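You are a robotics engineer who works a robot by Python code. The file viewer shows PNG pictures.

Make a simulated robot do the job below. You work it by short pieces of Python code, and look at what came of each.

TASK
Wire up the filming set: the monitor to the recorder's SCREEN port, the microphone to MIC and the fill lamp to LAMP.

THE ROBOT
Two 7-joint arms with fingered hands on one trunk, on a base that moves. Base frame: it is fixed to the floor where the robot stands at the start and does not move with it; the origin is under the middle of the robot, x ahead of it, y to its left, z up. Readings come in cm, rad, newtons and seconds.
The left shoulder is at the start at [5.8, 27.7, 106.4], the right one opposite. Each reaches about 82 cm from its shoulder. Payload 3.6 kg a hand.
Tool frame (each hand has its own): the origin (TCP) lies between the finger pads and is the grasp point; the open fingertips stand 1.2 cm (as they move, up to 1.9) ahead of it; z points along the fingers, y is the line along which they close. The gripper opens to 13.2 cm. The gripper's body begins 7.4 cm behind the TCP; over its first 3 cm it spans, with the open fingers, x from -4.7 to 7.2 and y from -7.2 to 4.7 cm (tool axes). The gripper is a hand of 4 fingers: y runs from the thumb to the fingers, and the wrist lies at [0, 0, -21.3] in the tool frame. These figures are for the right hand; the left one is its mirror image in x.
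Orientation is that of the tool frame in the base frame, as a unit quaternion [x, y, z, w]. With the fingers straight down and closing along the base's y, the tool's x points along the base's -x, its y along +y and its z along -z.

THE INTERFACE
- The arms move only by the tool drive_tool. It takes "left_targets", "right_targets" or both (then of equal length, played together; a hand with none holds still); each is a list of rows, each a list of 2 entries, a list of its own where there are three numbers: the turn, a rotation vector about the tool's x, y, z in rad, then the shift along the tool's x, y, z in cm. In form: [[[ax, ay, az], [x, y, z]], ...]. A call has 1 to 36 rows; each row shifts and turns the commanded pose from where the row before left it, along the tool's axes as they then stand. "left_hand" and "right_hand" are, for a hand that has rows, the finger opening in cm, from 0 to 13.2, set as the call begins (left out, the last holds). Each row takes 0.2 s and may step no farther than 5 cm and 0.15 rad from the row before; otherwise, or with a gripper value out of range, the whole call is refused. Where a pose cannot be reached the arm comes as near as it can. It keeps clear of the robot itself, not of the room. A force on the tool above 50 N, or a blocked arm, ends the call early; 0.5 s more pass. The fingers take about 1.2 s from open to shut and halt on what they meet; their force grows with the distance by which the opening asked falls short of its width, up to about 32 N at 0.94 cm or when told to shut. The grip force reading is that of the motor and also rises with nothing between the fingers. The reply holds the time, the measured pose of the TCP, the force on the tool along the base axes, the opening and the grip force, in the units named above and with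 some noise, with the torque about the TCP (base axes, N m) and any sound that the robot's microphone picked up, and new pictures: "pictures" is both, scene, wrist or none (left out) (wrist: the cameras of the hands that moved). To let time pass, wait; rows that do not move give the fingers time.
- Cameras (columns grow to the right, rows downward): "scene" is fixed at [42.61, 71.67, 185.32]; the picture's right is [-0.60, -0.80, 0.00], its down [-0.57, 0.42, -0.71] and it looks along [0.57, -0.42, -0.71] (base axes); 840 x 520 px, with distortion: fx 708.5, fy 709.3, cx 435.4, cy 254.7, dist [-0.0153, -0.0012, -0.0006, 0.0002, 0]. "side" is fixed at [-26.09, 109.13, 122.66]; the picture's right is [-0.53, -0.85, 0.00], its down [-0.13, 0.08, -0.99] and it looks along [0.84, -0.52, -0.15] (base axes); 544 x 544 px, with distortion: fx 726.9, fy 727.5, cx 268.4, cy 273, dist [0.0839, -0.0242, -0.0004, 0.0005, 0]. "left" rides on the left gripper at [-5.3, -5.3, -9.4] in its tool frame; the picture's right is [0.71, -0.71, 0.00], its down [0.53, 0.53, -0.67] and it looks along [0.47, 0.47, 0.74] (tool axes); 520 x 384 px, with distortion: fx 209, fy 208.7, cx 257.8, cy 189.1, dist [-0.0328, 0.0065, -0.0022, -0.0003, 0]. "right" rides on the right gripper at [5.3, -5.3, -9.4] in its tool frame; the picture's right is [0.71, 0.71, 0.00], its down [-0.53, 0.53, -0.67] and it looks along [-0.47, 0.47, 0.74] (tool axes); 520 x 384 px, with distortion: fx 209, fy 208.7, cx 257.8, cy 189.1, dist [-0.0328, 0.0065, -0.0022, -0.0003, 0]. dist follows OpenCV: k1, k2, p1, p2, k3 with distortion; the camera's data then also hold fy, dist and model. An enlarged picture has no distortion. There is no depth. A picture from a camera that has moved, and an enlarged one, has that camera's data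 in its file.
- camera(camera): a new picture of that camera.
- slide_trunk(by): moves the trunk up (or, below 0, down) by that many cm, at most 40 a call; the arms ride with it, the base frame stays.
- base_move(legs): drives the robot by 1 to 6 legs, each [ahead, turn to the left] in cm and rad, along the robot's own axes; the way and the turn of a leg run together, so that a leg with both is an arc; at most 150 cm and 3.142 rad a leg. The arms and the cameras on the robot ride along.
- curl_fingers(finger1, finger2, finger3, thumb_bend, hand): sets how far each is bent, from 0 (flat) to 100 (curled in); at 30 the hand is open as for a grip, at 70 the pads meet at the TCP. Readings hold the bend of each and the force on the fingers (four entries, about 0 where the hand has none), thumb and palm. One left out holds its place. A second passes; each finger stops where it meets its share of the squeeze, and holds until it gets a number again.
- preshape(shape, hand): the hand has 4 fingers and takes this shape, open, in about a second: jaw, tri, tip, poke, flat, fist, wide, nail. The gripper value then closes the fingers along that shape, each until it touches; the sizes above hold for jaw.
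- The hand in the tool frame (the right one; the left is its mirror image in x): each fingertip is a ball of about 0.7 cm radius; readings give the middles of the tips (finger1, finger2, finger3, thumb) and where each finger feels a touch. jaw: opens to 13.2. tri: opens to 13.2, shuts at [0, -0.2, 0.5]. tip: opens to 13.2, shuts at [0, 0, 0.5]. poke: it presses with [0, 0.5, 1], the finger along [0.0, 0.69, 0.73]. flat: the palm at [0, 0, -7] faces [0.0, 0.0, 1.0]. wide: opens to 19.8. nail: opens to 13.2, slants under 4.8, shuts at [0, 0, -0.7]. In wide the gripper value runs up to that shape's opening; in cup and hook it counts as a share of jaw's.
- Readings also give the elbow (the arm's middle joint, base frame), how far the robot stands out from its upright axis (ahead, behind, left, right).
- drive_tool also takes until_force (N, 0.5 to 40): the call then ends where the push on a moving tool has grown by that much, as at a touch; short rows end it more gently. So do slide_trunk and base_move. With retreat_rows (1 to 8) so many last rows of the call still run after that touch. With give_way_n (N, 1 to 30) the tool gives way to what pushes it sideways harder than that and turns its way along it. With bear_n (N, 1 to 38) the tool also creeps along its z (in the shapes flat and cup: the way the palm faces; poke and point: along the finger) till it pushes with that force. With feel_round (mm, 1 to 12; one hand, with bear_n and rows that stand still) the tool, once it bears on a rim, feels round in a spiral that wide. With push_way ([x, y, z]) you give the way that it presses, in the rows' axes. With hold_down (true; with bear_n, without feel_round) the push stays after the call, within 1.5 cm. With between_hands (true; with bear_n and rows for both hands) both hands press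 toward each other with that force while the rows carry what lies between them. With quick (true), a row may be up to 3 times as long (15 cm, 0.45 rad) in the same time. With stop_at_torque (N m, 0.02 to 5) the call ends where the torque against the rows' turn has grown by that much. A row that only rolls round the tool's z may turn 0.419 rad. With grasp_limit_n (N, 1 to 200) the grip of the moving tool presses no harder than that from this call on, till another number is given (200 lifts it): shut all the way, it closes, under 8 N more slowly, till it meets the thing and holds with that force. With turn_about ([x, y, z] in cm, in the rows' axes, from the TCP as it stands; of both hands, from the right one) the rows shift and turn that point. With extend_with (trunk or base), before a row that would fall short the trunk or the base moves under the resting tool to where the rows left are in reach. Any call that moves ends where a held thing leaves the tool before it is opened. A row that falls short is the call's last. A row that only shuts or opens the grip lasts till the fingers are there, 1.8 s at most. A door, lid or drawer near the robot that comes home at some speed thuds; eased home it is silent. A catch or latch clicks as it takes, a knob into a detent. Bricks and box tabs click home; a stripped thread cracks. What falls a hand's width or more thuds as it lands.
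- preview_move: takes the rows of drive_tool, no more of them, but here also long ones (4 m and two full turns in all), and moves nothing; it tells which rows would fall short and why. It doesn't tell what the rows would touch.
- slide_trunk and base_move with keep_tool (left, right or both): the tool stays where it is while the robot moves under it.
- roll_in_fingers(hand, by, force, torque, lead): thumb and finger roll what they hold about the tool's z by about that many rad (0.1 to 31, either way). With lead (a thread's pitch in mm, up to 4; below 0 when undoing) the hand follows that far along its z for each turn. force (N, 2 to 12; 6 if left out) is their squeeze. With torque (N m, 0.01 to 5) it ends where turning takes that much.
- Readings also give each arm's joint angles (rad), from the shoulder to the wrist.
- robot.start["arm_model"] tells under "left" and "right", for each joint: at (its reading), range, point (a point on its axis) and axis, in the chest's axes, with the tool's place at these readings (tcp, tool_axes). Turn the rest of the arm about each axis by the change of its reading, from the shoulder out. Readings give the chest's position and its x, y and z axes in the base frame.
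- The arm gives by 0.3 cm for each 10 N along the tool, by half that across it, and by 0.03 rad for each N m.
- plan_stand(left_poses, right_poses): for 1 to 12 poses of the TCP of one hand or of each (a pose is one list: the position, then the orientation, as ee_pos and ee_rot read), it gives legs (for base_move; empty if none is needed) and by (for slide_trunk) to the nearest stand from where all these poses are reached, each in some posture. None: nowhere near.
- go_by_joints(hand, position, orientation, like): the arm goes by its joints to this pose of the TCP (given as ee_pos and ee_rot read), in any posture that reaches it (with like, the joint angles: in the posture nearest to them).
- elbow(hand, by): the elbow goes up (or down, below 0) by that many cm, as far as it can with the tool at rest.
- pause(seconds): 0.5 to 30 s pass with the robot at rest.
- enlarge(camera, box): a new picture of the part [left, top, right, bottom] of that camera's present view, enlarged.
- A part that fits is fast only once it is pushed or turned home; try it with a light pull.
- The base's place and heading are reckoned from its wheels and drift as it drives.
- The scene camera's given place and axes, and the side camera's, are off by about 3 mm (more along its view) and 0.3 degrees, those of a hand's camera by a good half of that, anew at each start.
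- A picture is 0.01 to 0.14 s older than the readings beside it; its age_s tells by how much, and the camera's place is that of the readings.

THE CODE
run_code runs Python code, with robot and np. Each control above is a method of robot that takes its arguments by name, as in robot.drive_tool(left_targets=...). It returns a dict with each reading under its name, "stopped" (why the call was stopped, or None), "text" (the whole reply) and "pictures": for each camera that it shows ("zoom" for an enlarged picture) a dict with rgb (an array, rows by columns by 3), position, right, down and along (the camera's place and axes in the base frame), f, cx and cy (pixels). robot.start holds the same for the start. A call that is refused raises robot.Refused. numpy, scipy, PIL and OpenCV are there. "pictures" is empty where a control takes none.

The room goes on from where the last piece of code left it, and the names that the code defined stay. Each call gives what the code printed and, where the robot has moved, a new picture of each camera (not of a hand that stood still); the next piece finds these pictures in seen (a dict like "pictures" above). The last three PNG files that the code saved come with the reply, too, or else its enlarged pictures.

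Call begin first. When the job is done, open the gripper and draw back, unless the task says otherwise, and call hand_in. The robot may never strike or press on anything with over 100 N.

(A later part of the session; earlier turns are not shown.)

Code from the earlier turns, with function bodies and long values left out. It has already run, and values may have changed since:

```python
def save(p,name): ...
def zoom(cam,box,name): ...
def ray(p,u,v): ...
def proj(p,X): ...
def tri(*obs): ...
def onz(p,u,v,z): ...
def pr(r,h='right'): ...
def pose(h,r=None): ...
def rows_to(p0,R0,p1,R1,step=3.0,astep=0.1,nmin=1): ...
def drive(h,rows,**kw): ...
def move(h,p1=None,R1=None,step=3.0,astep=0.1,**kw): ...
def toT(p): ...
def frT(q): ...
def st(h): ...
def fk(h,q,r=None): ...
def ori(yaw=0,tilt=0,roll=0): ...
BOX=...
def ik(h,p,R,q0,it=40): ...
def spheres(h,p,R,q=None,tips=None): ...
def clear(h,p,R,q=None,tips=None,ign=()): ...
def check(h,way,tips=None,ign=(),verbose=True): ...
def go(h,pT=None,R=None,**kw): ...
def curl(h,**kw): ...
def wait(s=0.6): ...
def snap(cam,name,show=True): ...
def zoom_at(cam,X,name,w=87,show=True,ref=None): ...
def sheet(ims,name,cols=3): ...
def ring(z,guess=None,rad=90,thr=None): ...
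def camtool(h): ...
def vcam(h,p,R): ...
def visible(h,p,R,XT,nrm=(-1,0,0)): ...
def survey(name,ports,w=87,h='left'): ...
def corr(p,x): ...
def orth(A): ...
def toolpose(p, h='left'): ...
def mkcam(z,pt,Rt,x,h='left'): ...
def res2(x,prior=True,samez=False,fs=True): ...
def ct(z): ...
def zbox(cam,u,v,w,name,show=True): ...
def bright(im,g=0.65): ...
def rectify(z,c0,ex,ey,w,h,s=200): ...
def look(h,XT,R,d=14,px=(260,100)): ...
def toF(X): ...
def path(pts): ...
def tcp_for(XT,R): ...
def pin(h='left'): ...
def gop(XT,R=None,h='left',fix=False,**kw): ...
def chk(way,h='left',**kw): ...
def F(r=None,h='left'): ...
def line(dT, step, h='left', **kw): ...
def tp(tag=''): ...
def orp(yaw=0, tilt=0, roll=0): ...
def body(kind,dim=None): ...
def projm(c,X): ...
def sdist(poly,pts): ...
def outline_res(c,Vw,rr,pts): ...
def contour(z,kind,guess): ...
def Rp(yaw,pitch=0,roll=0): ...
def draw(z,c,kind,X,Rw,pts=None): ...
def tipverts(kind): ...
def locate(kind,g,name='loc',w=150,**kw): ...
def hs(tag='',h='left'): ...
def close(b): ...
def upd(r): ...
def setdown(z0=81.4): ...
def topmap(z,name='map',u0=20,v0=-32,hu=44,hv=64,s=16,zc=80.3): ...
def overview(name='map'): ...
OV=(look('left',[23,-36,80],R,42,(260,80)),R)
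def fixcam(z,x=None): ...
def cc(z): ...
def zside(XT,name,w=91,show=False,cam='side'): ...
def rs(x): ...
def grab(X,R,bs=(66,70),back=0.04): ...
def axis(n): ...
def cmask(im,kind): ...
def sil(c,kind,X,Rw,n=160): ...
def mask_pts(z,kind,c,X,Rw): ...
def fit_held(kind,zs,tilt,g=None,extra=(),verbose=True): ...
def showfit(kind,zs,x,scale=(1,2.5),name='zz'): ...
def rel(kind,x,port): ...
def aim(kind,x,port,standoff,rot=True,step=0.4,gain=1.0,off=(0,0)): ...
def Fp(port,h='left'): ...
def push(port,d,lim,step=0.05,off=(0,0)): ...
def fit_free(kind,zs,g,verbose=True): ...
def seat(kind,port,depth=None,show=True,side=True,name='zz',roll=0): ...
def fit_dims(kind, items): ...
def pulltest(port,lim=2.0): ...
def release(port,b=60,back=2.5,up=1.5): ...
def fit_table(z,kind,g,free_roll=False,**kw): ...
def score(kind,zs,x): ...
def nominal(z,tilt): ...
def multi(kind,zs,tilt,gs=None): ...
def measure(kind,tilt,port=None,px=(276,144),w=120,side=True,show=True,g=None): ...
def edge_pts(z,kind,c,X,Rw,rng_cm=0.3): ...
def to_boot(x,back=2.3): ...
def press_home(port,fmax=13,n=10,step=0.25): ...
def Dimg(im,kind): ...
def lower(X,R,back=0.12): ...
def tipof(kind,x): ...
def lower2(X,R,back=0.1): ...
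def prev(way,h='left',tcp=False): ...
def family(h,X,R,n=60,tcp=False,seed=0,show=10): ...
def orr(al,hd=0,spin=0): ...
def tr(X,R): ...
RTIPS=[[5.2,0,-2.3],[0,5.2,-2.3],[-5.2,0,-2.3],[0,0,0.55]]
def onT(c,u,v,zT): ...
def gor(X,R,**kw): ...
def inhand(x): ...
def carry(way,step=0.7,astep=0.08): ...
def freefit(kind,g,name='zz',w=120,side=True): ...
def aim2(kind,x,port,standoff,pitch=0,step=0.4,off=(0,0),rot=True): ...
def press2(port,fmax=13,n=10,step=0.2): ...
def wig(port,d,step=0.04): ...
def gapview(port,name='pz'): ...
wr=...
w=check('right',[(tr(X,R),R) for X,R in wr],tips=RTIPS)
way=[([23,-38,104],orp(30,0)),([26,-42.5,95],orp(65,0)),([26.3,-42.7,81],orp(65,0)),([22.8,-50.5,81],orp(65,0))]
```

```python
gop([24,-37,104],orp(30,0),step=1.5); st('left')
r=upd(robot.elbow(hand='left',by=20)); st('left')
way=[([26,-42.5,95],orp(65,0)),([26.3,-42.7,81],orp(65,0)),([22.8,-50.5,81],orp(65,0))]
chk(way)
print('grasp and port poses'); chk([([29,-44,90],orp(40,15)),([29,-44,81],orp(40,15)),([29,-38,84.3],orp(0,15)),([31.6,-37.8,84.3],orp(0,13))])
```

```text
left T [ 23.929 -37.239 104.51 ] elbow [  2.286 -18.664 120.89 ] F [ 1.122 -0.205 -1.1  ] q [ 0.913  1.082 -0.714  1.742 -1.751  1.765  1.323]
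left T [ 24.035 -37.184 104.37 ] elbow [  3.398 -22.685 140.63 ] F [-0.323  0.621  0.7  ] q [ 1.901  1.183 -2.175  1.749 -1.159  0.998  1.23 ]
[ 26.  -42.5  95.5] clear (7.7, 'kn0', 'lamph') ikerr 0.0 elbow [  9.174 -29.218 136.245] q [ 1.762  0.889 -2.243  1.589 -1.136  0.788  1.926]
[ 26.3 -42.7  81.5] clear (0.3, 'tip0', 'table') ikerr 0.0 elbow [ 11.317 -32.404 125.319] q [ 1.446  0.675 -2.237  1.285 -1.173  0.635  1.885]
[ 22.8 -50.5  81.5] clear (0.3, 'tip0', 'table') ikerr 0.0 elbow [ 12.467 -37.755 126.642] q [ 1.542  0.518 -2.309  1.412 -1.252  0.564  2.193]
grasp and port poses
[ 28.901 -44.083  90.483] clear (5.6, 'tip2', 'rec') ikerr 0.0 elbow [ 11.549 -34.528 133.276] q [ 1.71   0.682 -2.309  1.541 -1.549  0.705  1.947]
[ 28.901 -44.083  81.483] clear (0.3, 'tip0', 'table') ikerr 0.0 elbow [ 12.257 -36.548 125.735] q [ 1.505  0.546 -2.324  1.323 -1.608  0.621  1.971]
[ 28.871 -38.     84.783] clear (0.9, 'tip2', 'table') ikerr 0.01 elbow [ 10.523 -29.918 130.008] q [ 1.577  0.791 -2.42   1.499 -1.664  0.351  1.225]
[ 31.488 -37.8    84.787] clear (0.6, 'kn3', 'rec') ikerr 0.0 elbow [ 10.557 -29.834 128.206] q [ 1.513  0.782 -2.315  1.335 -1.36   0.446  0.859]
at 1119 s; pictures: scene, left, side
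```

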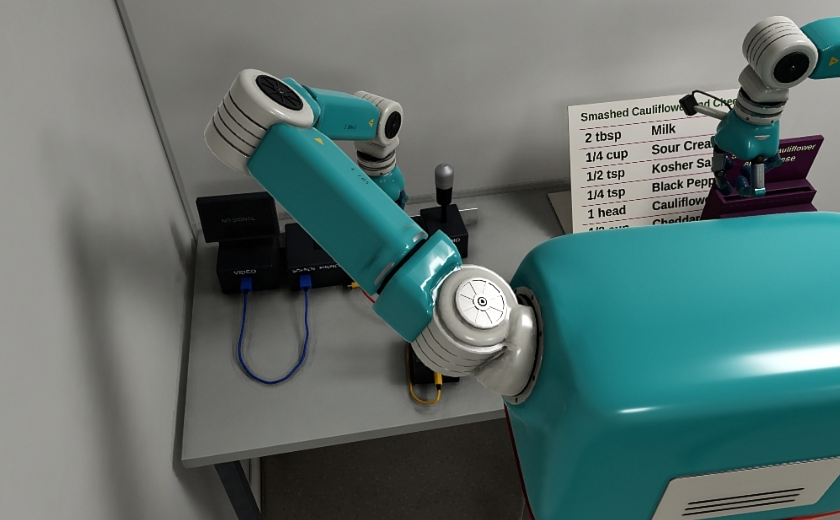

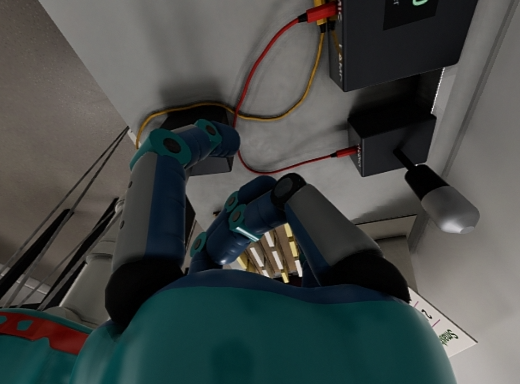

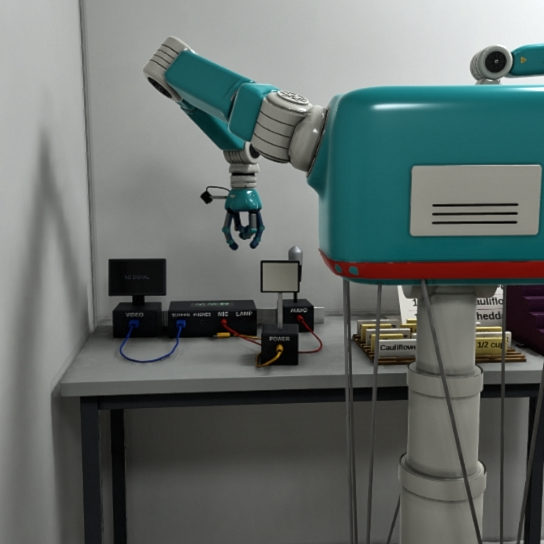

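```python
close(69)
gop([26,-42.1,94],orp(65,0),step=1.5); gop([26,-42.1,82],orp(65,0),step=0.8); wait(0.5); st('left')
line([0,0,-1.4],0.06,until_force=1.5); wait(0.5); hs('table')
line([0,0,0.1],0.1); wait(0.5); hs('back')
z2=zside(pin(),'b',w=130); p=snap('left','v',False); sheet([p['rgb'],z2['rgb']],'zz')
```

```text
69 pin [ 24.021 -37.203 103.88 ] F [0.  0.1 0.1] bend [69.0, 86.0, 69.0, 100.0] tips [-0.9, -0.06, 0.65] [0.9, -0.08, 0.6] ff [0.0, 0.0, 0.0, 0.0, 0.0, 0.1] touch None
left T [ 26.051 -42.008  82.61 ] elbow [ 10.609 -30.971 126.37 ] F [ 0.674 -0.213  0.6  ] q [ 1.463  0.737 -2.203  1.353 -1.237  0.661  1.922]
STOPPED: stopped in row 24 (left hand): the force on the tool changed by as much as was asked; the comma
table pin [ 26.127 -42.001  80.86 ] F [-0.2  0.5  1.1] bend [69.0, 86.0, 69.0, 100.0] tips [-0.82, -0.01, 0.48] [0.77, -0.02, 0.47] ff [1.6, 0.0, 0.0, 0.0, 0.0, 0.0] touch [[-0.81, 0.01, 1.31], None, None, None]
back pin [ 26.19  -42.014  80.86 ] F [ 0.3 -0.2  0.2] bend [69.0, 86.0, 69.0, 100.0] tips [-0.82, -0.01, 0.48] [0.77, -0.02, 0.47] ff [0.1, 0.0, 0.0, 0.0, 0.1, 0.0] touch None
at 1133 s; pictures: scene, left, side, zz.png
```

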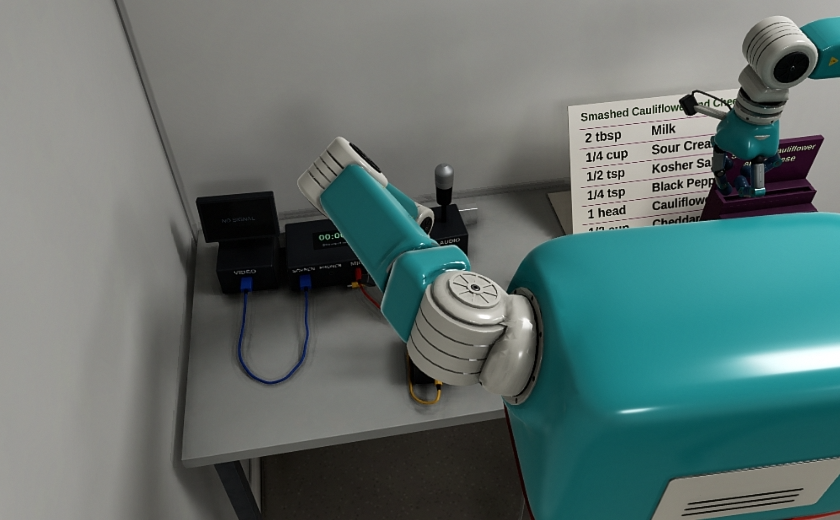

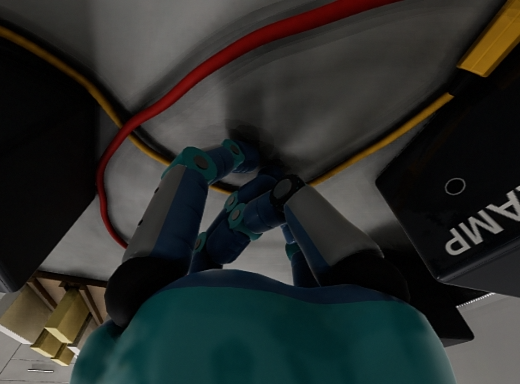

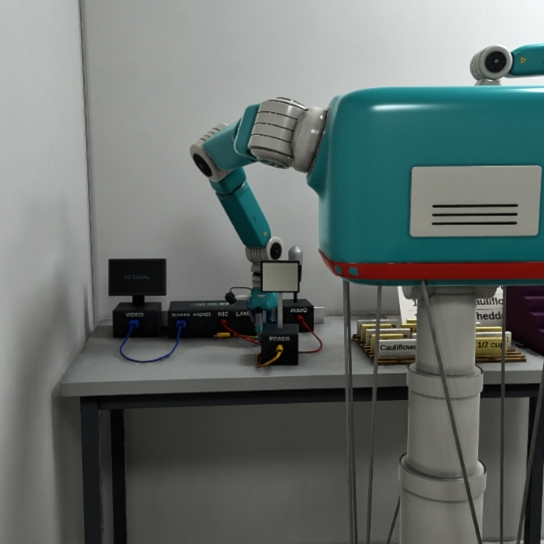

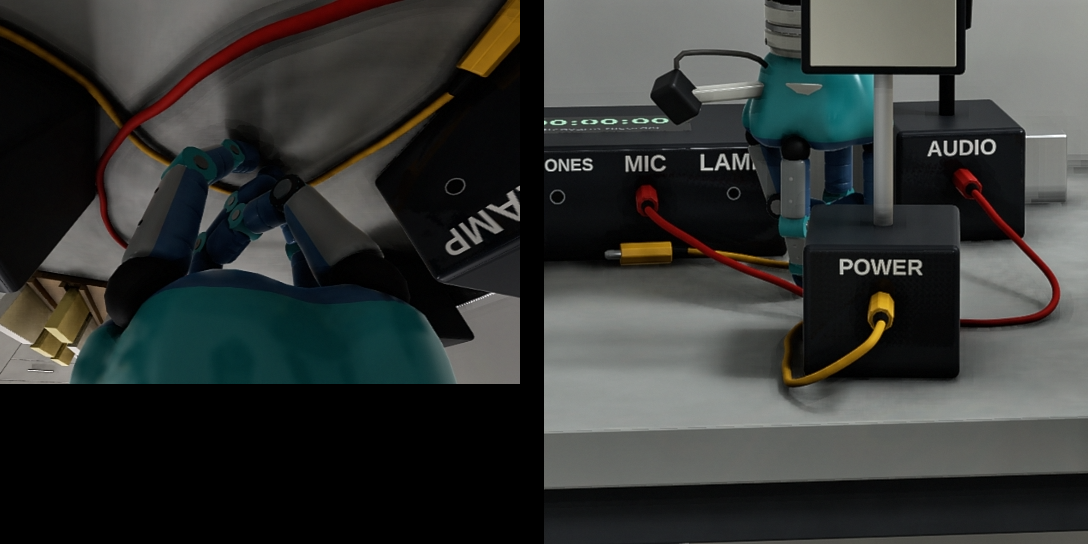

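```python
line([0,0,0.05],0.05)
for k in range(3):
    r=line([-0.85,-2.0,0],0.25,until_force=3.5); wait(0.5); hs(k)
    if abs(F()[0])>2 or abs(F()[1])>2 or F()[2]>2: break
z2=zside(pin(),'b',w=130); p=snap('left','v',False); sheet([p['rgb'],z2['rgb']],'zz')
```

```text
0 pin [ 25.261 -44.042  80.91 ] F [ 0.1 -0.   0.2] bend [69.0, 86.0, 69.0, 100.0] tips [-0.82, -0.01, 0.48] [0.77, -0.02, 0.47] ff [0.0, 0.0, 0.0, 0.0, 0.1, 0.0] touch None
1 pin [ 24.537 -46.008  81.06 ] F [-0.2  0.2  0.1] bend [69.0, 86.0, 69.0, 100.0] tips [-0.82, -0.01, 0.48] [0.77, -0.02, 0.47] ff [0.0, 0.0, 0.0, 0.0, 0.1, 0.0] touch None
2 pin [ 23.691 -48.151  80.91 ] F [-0.3  1.   0.1] bend [69.0, 86.0, 70.0, 100.0] tips [-0.87, -0.04, 0.5] [0.67, 0.03, 0.53] ff [0.0, 0.0, 0.1, 0.1, 0.0, 0.0] touch None
at 1142 s; pictures: scene, left, side, zz.png
```

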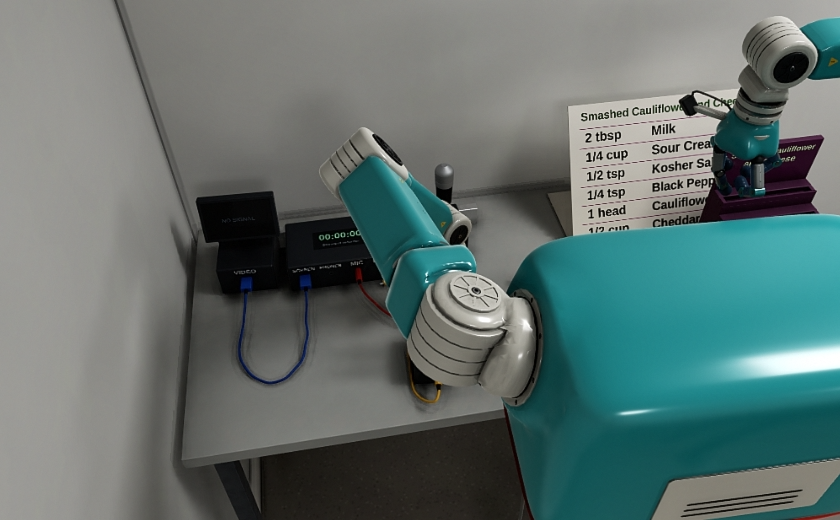

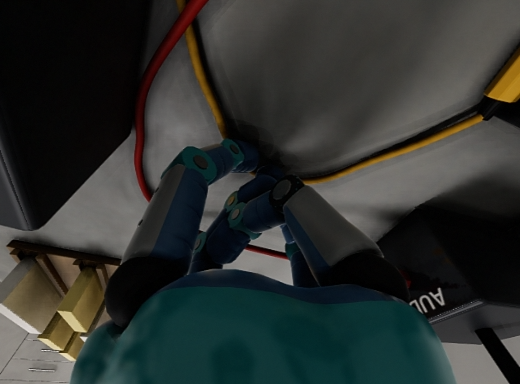

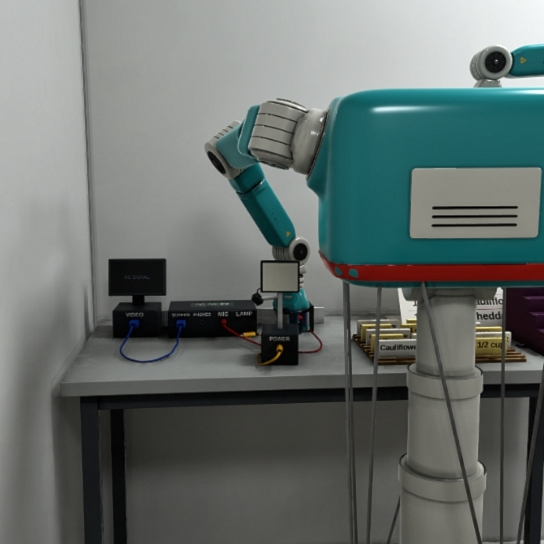

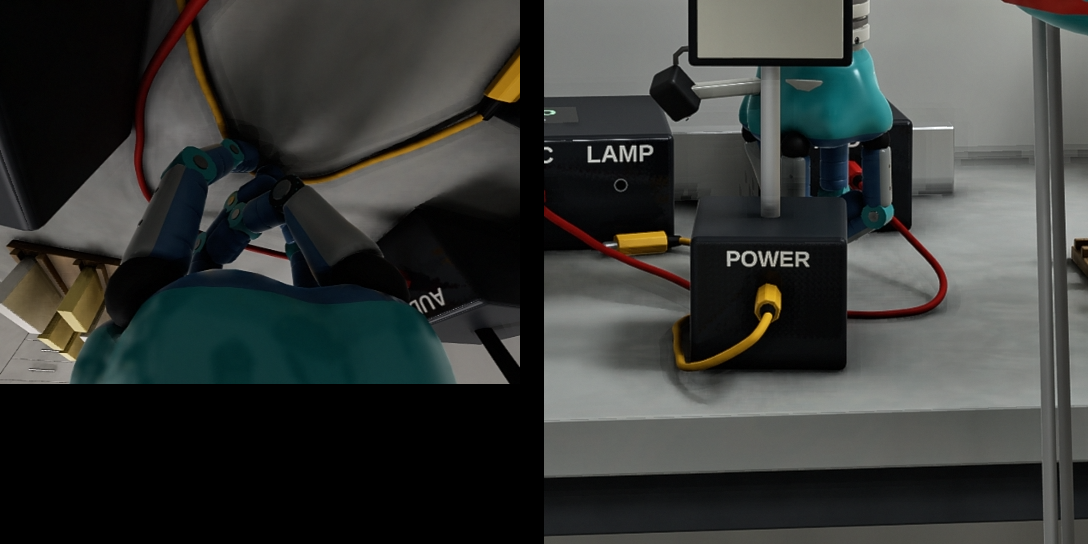

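```python
for k in range(2):
    r=line([-0.7,-1.6,0],0.2,until_force=3.5); wait(0.5); hs(k)
    if abs(F()[0])>2 or abs(F()[1])>2 or F()[2]>2: break
z2=zside(pin(),'b',w=130); p=snap('left','v',False); sheet([p['rgb'],z2['rgb']],'zz')
```

```text
STOPPED: stopped in row 9 (left hand): the force on the tool changed by as much as was asked; the comman
0 pin [ 22.994 -49.281  80.9  ] F [-0.1  0.4  1. ] bend [68.0, 86.0, 70.0, 100.0] tips [-0.85, 0.01, 0.59] [0.83, -0.02, 0.53] ff [0.1, 0.0, 0.1, 0.0, 0.0, 0.0] touch None
STOPPED: stopped in row 7 (left hand): the force on the tool changed by as much as was asked; the comman
1 pin [ 22.597 -50.141  80.9  ] F [-0.3  1.   0.2] bend [68.0, 86.0, 69.0, 100.0] tips [-0.97, -0.01, 0.61] [0.83, -0.02, 0.53] ff [0.1, 0.1, 0.0, 0.0, 0.1, 0.0] touch None
at 1147 s; pictures: scene, left, side, zz.png
```

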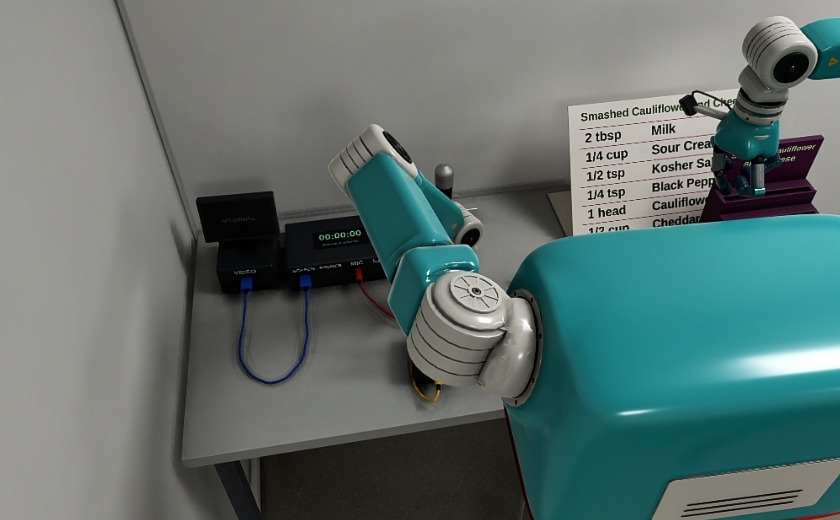

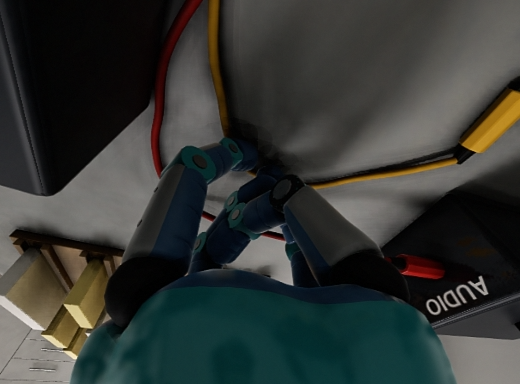

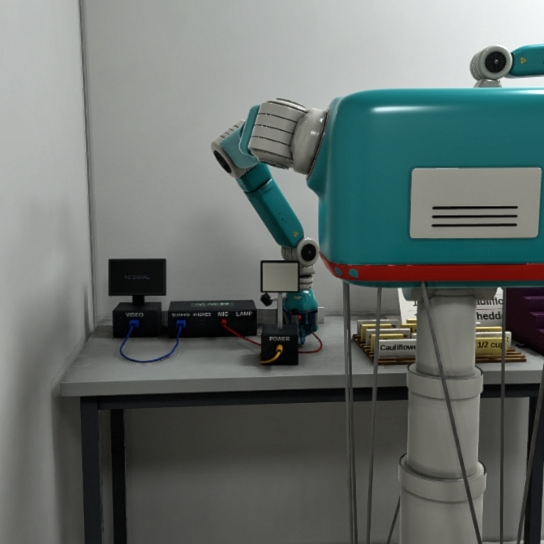

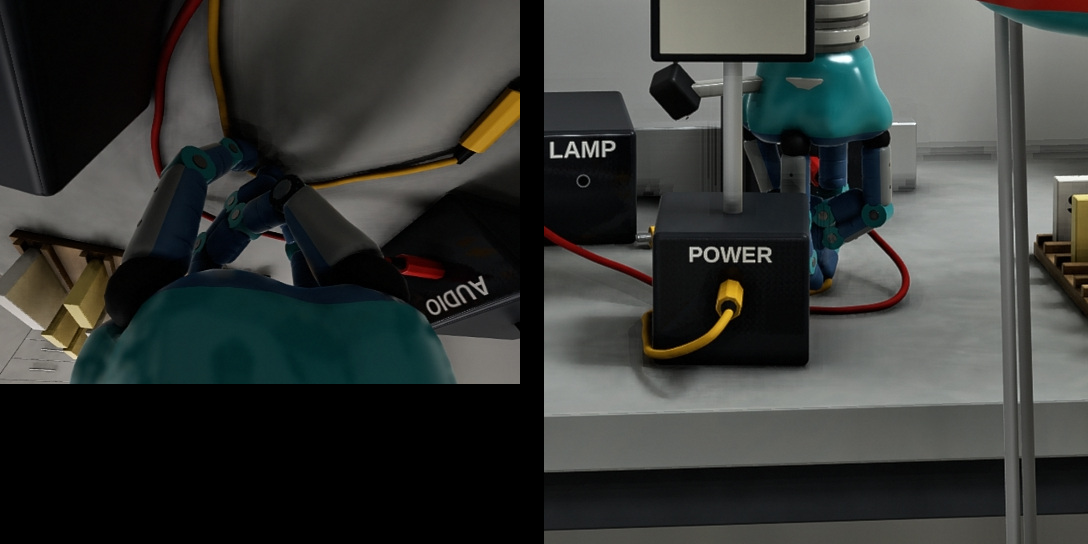

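```python
line([0.5,1.0,0.08],0.2); line([0.2,0.3,2.0],0.3); wait(0.5); hs('up')
way=[([25,-46,90],orp(50,5))]
if chk(way)>1: gop(*way[0],step=1.0)
close(60); wait(0.5)
z=zbox('left',270,150,330,'vz',False); im=topmap(z,'map',u0=26,v0=-44,hu=24,hv=32,s=32)
```

```text
up pin [ 23.322 -48.783  82.81 ] F [ 0.2 -0.3  0.4] bend [69.0, 86.0, 69.0, 100.0] tips [-0.86, -0.02, 0.54] [0.83, -0.02, 0.53] ff [0.1, 0.2, 0.0, 0.0, 0.1, 0.1] touch None
[ 24.972 -46.033  90.498] clear (3.0, 'kn0', 'lampb') ikerr 0.0 elbow [ 10.983 -32.356 132.833] q [ 1.683  0.762 -2.213  1.609 -1.395  0.749  1.972]
60 pin [ 25.042 -46.089  90.232] F [-0.3  0.3  0.1] bend [60.0, 86.0, 60.0, 100.0] tips [-2.34, -0.04, 0.48] [2.32, 0.01, 0.5] ff [0.1, 0.1, 0.0, 0.1, 0.0, 0.1] touch None
at 1155 s; pictures: scene, left, side, map.png
```

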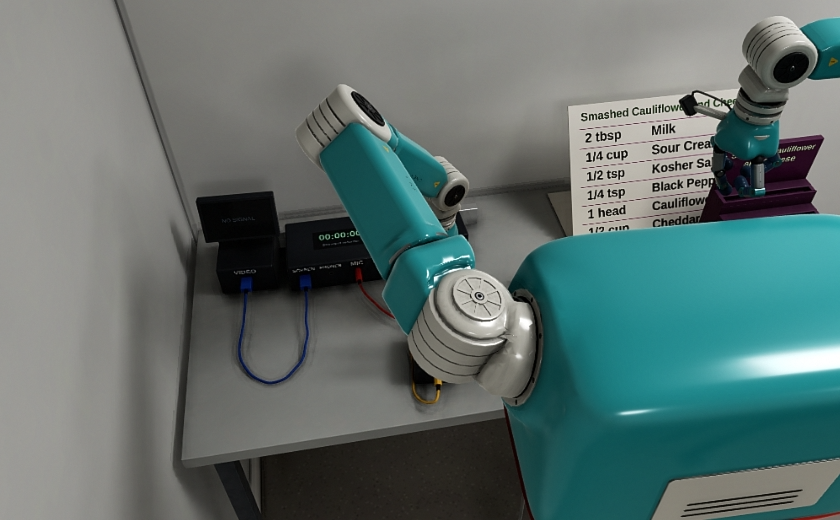

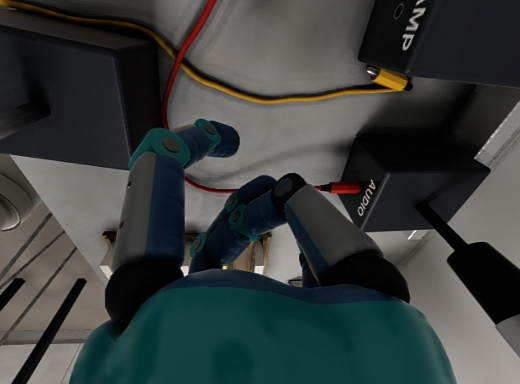

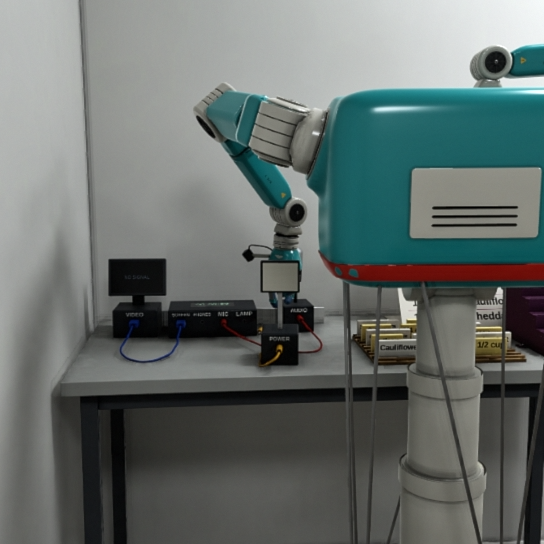

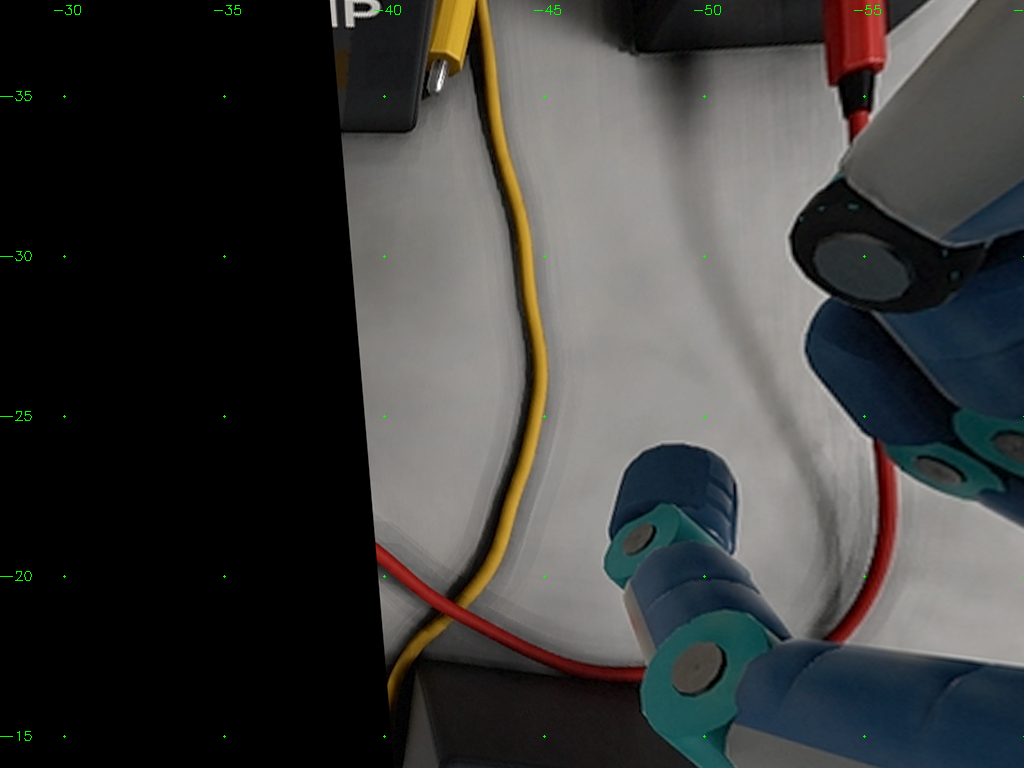

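```python
close(72)
way=[([31.5,-44.1,90],orp(12,0)),([31.8,-44.05,81.1],orp(12,0)),([23.3,-43.8,81.1],orp(12,0))]
w=check('left',[(tcp_for(X,R),R) for X,R in way],ign=('table',))
if w>0.4:
    gop(*way[0],step=1.0); gop([31.8,-44.05,82.3],orp(12,0),step=0.6,until_force=4.0); wait(0.6); hs('above')
    z=zbox('left',270,150,200,'vz',False); im=topmap(z,'map',u0=32,v0=-44,hu=12,hv=16,s=48); st('left')
```

```text
72 pin [ 25.042 -46.089  90.232] F [ 0.2  0.3 -0.3] bend [71.0, 86.0, 71.0, 100.0] tips [-0.6, -0.04, 0.38] [0.6, -0.02, 0.38] ff [0.0, 0.0, 0.0, 0.1, 0.1, 0.0] touch None
[ 31.5 -44.1  90.5] clear (3.8, 'tip0', 'rec') ikerr 0.0 elbow [ 11.11  -31.422 127.962] q [ 1.506  0.753 -1.989  1.213 -1.197  0.938  0.879]
[ 31.8  -44.05  81.6 ] clear (0.8, 'palm', 'rec') ikerr 0.0 elbow [ 11.132 -34.253 120.634] q [ 1.315  0.592 -1.974  0.939 -1.191  0.87   0.771]
[ 23.3 -43.8  81.6] clear (1.5, 'px3', 'rec') ikerr 0.0 elbow [ 10.733 -30.576 125.365] q [ 1.431  0.747 -2.158  1.455 -1.415  0.66   1.179]
above pin [ 31.744 -43.912  82.24 ] F [ 0.1  0.  -0.2] bend [71.0, 86.0, 71.0, 100.0] tips [-0.6, -0.04, 0.38] [0.51, -0.02, 0.36] ff [0.0, 0.0, 0.0, 0.0, 0.1, 0.1] touch None
left T [ 31.745 -43.914  82.74 ] elbow [ 10.864 -33.409 121.99 ] F [-0.312 -0.05  -0.1  ] q [ 1.344  0.627 -1.965  1.002 -1.215  0.883  0.805]
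at 1162 s; pictures: scene, left, side, map.png
```

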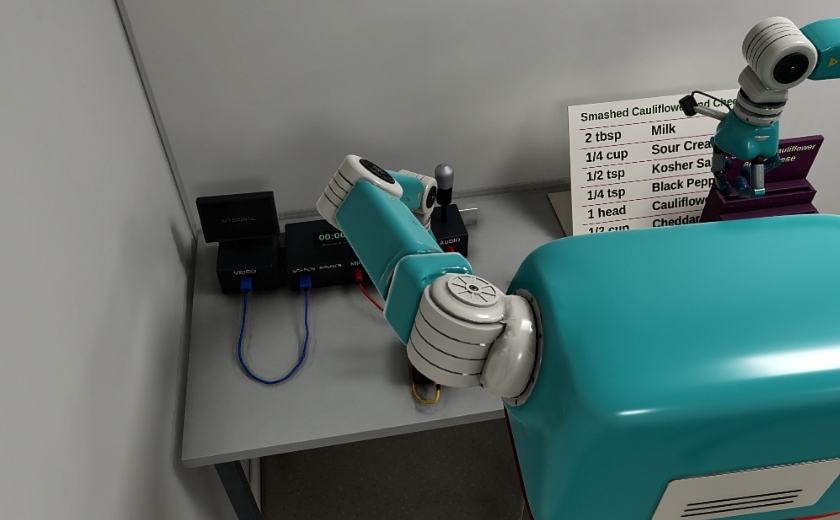

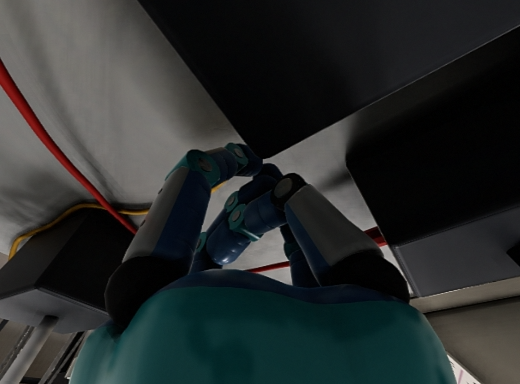

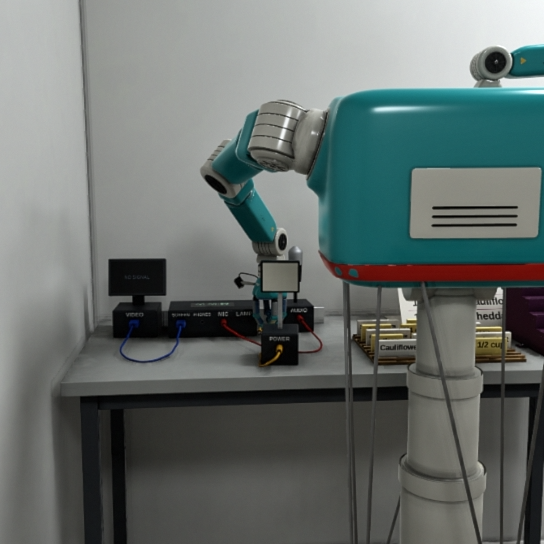

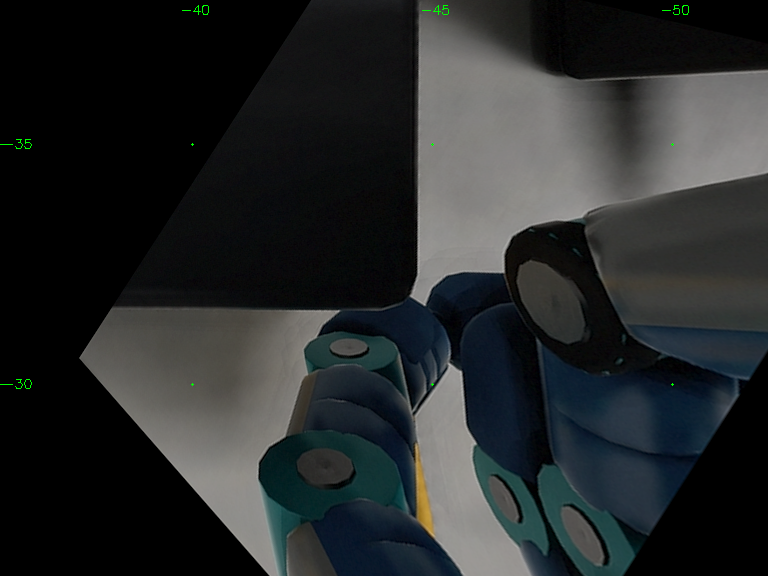

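```python
line([0,-0.12,-0.7],0.2); wait(0.5)
line([0,0,-0.9],0.05,until_force=2.0); wait(0.5); hs('press')
def dragk(d,fz=2.5,n=4):
    for k in range(n):
        dz=np.clip((F()[2]-fz)*0.025,-0.06,0.08)
        r=line(np.array(d)/n+[0,0,dz],0.2,until_force=7.0); wait(0.5); hs(k)
        if r['stopped'] or np.linalg.norm(F())>8: break
dragk([-4,-0.1,0])
z2=zside(pin()+[-8,0,0],'b',w=130); p=snap('left','v',False); sheet([p['rgb'],z2['rgb']],'zz')
```

```text
press pin [ 31.694 -44.03   80.6  ] F [0.3 0.2 1.6] bend [71.0, 86.0, 71.0, 100.0] tips [-0.6, -0.04, 0.38] [0.51, -0.02, 0.36] ff [0.1, 0.0, 0.1, 0.0, 0.1, 0.0] touch None
0 pin [ 30.668 -44.011  80.78 ] F [ 0.5 -0.3  0.6] bend [71.0, 86.0, 71.0, 100.0] tips [-0.47, -0.04, 0.39] [0.51, -0.02, 0.36] ff [0.0, 0.0, 0.0, 0.0, 0.0, 0.0] touch None
1 pin [ 29.838 -44.082  80.68 ] F [ 1.4 -0.2  2.1] bend [71.0, 86.0, 71.0, 100.0] tips [-0.47, -0.04, 0.39] [0.51, -0.02, 0.36] ff [0.1, 0.1, 0.0, 0.1, 0.1, 0.0] touch None
2 pin [ 29.07  -44.143  80.74 ] F [ 0.9 -0.   2.4] bend [71.0, 86.0, 71.0, 100.0] tips [-0.47, -0.04, 0.39] [0.51, -0.02, 0.36] ff [0.0, 0.1, 0.0, 0.1, 0.1, 0.0] touch None
3 pin [ 27.992 -44.153  80.75 ] F [ 2.  -0.5  2.8] bend [71.0, 86.0, 71.0, 100.0] tips [-0.47, -0.04, 0.39] [0.51, -0.02, 0.36] ff [0.0, 0.1, 0.0, 0.0, 0.0, 0.0] touch None
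at 1176 s; pictures: scene, left, side, zz.png
```

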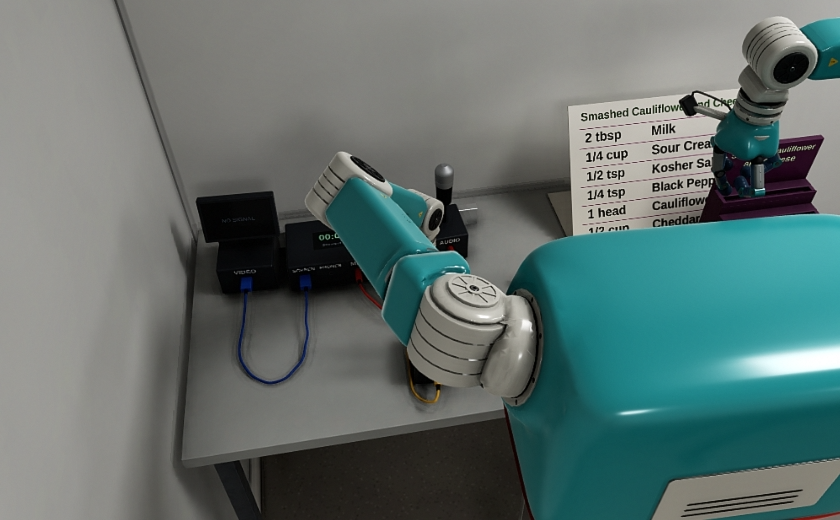

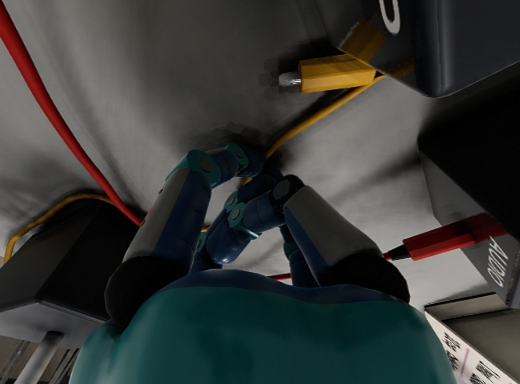

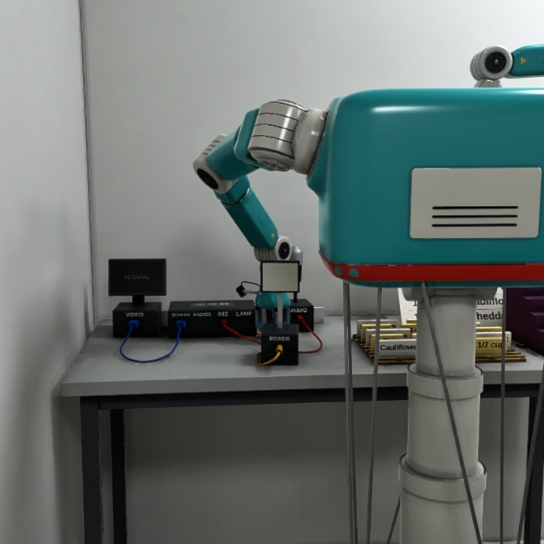

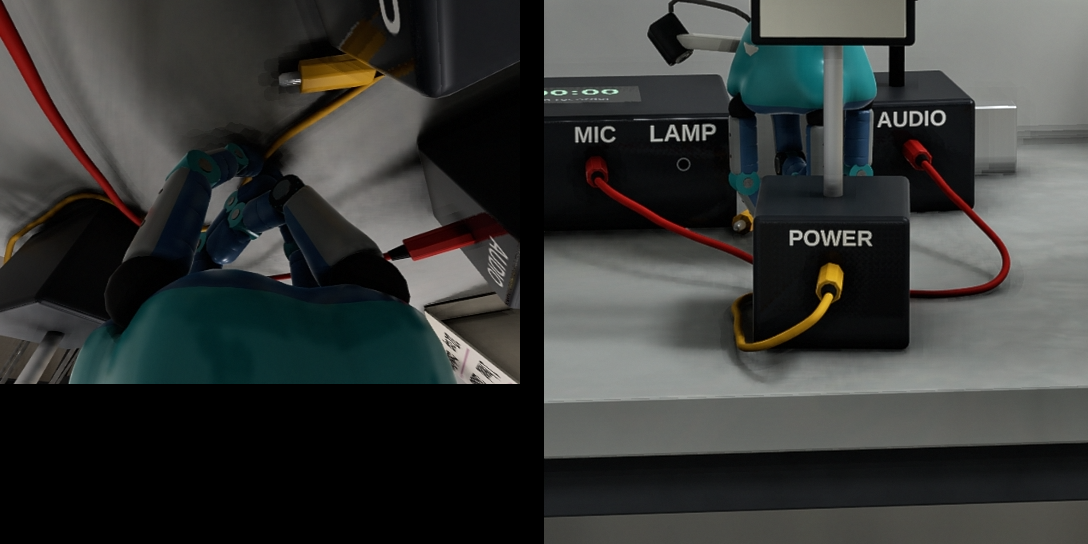

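```python
dragk([-4.6,0.2,0],fz=2.0,n=5)
z=zbox('left',270,130,400,'vz',False); im1=topmap(z,'m1',u0=26,v0=-42,hu=24,hv=24,s=22)
line([0,0,0.6],0.1); line([0.5,0,1.5],0.3); wait(0.5)
gop([26,-44,89],orp(30,5),step=1.0); close(60); wait(0.5)
z=zbox('left',250,120,400,'vz',False); im2=topmap(z,'m2',u0=26,v0=-42,hu=24,hv=24,s=22)
z2=zside([10,-40,82],'b',w=130)
sheet([im1,im2,z2['rgb']],'zz')
```

```text
0 pin [ 26.864 -44.086  80.67 ] F [ 1.7 -0.7  2.4] bend [71.0, 86.0, 71.0, 100.0] tips [-0.47, -0.04, 0.39] [0.51, -0.02, 0.36] ff [0.0, 0.0, 0.1, 0.1, 0.1, 0.0] touch None
1 pin [ 25.988 -44.114  80.83 ] F [ 1.7 -0.1  3. ] bend [71.0, 86.0, 71.0, 100.0] tips [-0.47, -0.04, 0.39] [0.51, -0.02, 0.36] ff [0.0, 0.1, 0.0, 0.0, 0.0, 0.1] touch None
2 pin [ 25.073 -43.937  80.67 ] F [ 2.2 -0.3  2.2] bend [71.0, 86.0, 71.0, 100.0] tips [-0.47, -0.04, 0.39] [0.51, -0.02, 0.36] ff [0.0, 0.1, 0.0, 0.0, 0.0, 0.0] touch None
3 pin [ 24.089 -43.953  80.7  ] F [ 1.4 -0.5  2.5] bend [71.0, 86.0, 71.0, 100.0] tips [-0.47, -0.04, 0.39] [0.51, -0.02, 0.36] ff [0.0, 0.0, 0.0, 0.0, 0.0, 0.1] touch None
4 pin [ 23.187 -43.891  80.87 ] F [ 0.1 -0.1  0.9] bend [71.0, 86.0, 71.0, 100.0] tips [-0.47, -0.04, 0.39] [0.51, -0.02, 0.36] ff [0.0, 0.0, 0.0, 0.1, 0.0, 0.0] touch None
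60 pin [ 26.003 -43.839  89.052] F [-0.3 -0.1 -0.1] bend [61.0, 86.0, 61.0, 100.0] tips [-2.2, 0.0, 0.48] [2.2, -0.01, 0.44] ff [0.0, 0.1, 0.1, 0.0, 0.0, 0.0] touch None
at 1192 s; pictures: scene, left, side, m1.png, m2.png, zz.png
```

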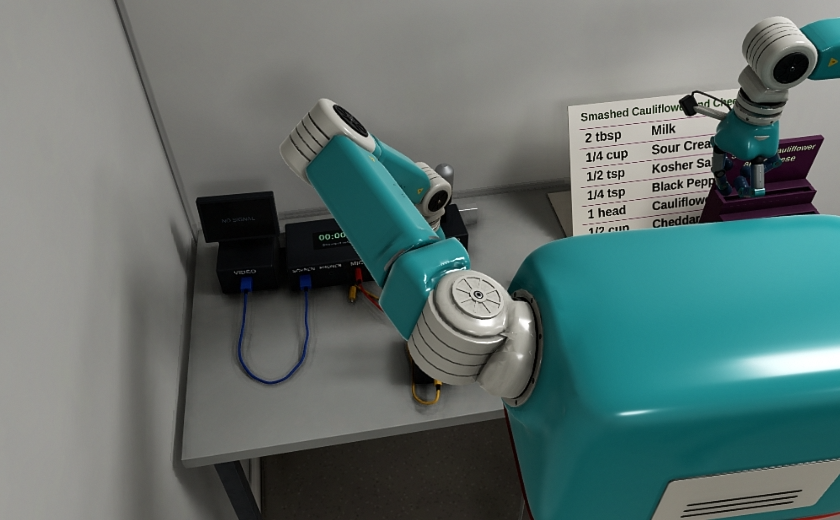

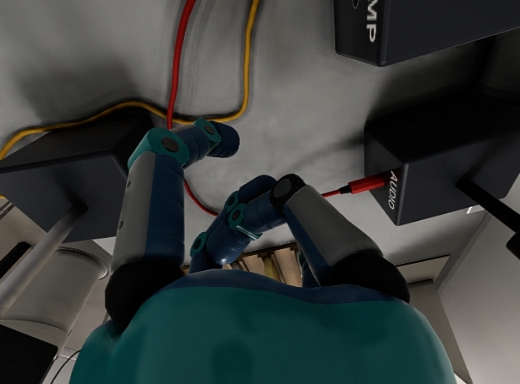

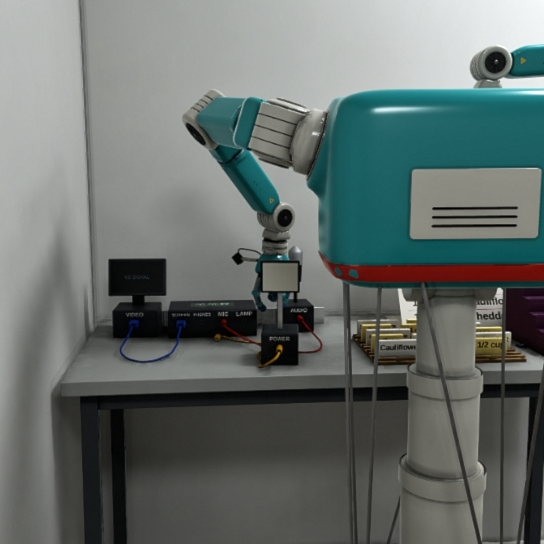

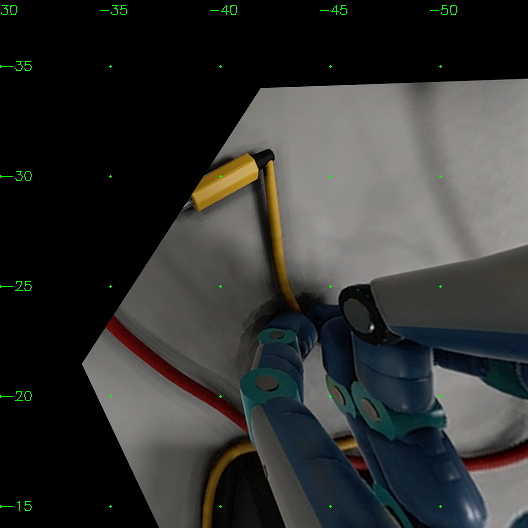

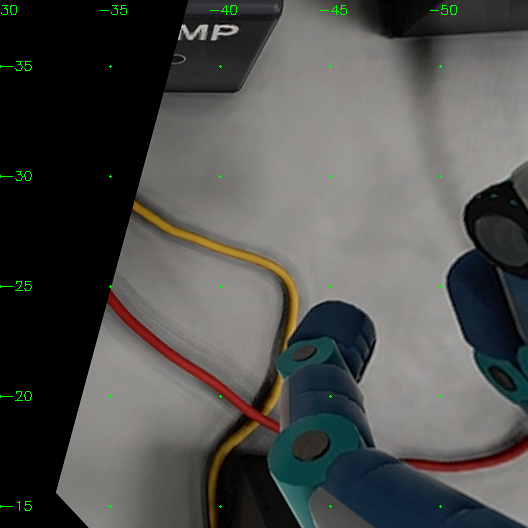

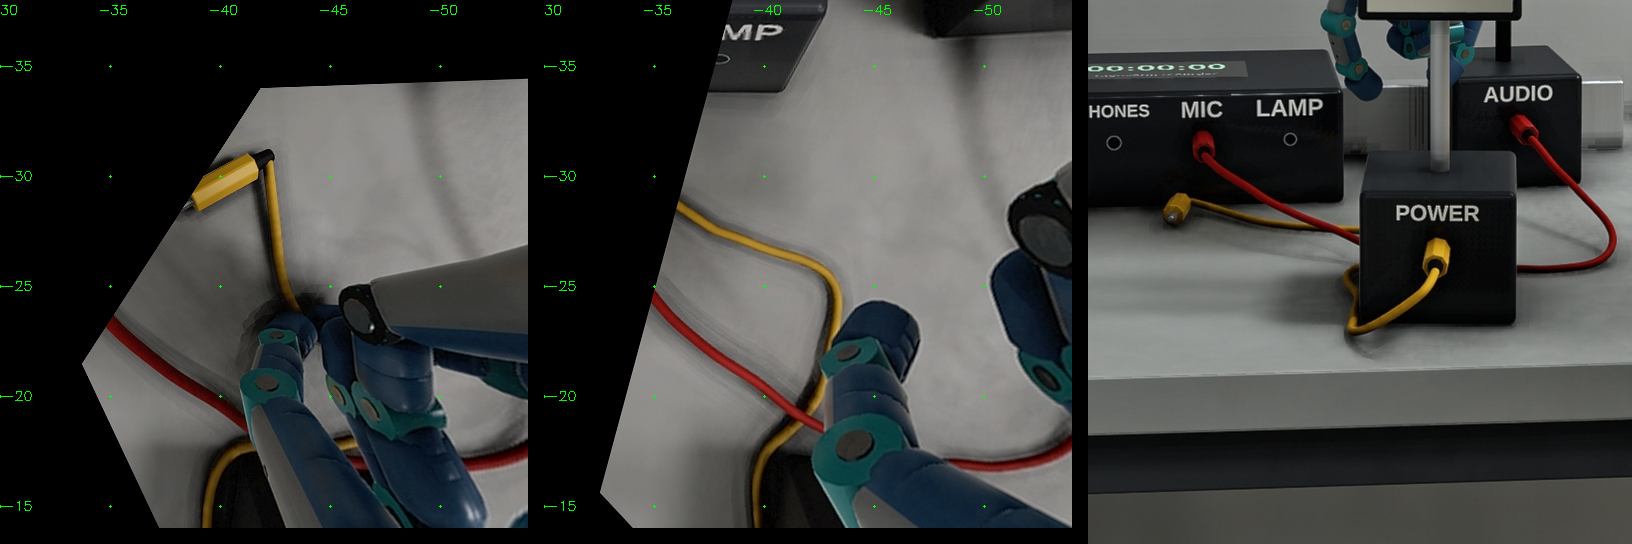

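```python
way=[([25,-33,93],orp(0,5))]
if chk(way)>1: gop(*way[0],step=1.2)
wait(0.5); z=zbox('left',260,130,400,'vz',False); im2=topmap(z,'map',u0=26,v0=-32,hu=24,hv=32,s=32); st('left')
```

```text
[ 24.956 -33.     93.498] clear (6.4, 'palm', 'lamph') ikerr 0.0 elbow [  4.685 -21.441 133.815] q [ 1.628  1.163 -2.161  1.671 -1.39   0.754  0.748]
left T [ 24.936 -33.175  93.52 ] elbow [  4.844 -21.651 134.26 ] F [-0.732  0.972  0.1  ] q [ 1.639  1.162 -2.173  1.686 -1.405  0.75   0.77 ]
at 1195 s; pictures: scene, left, side, map.png
```

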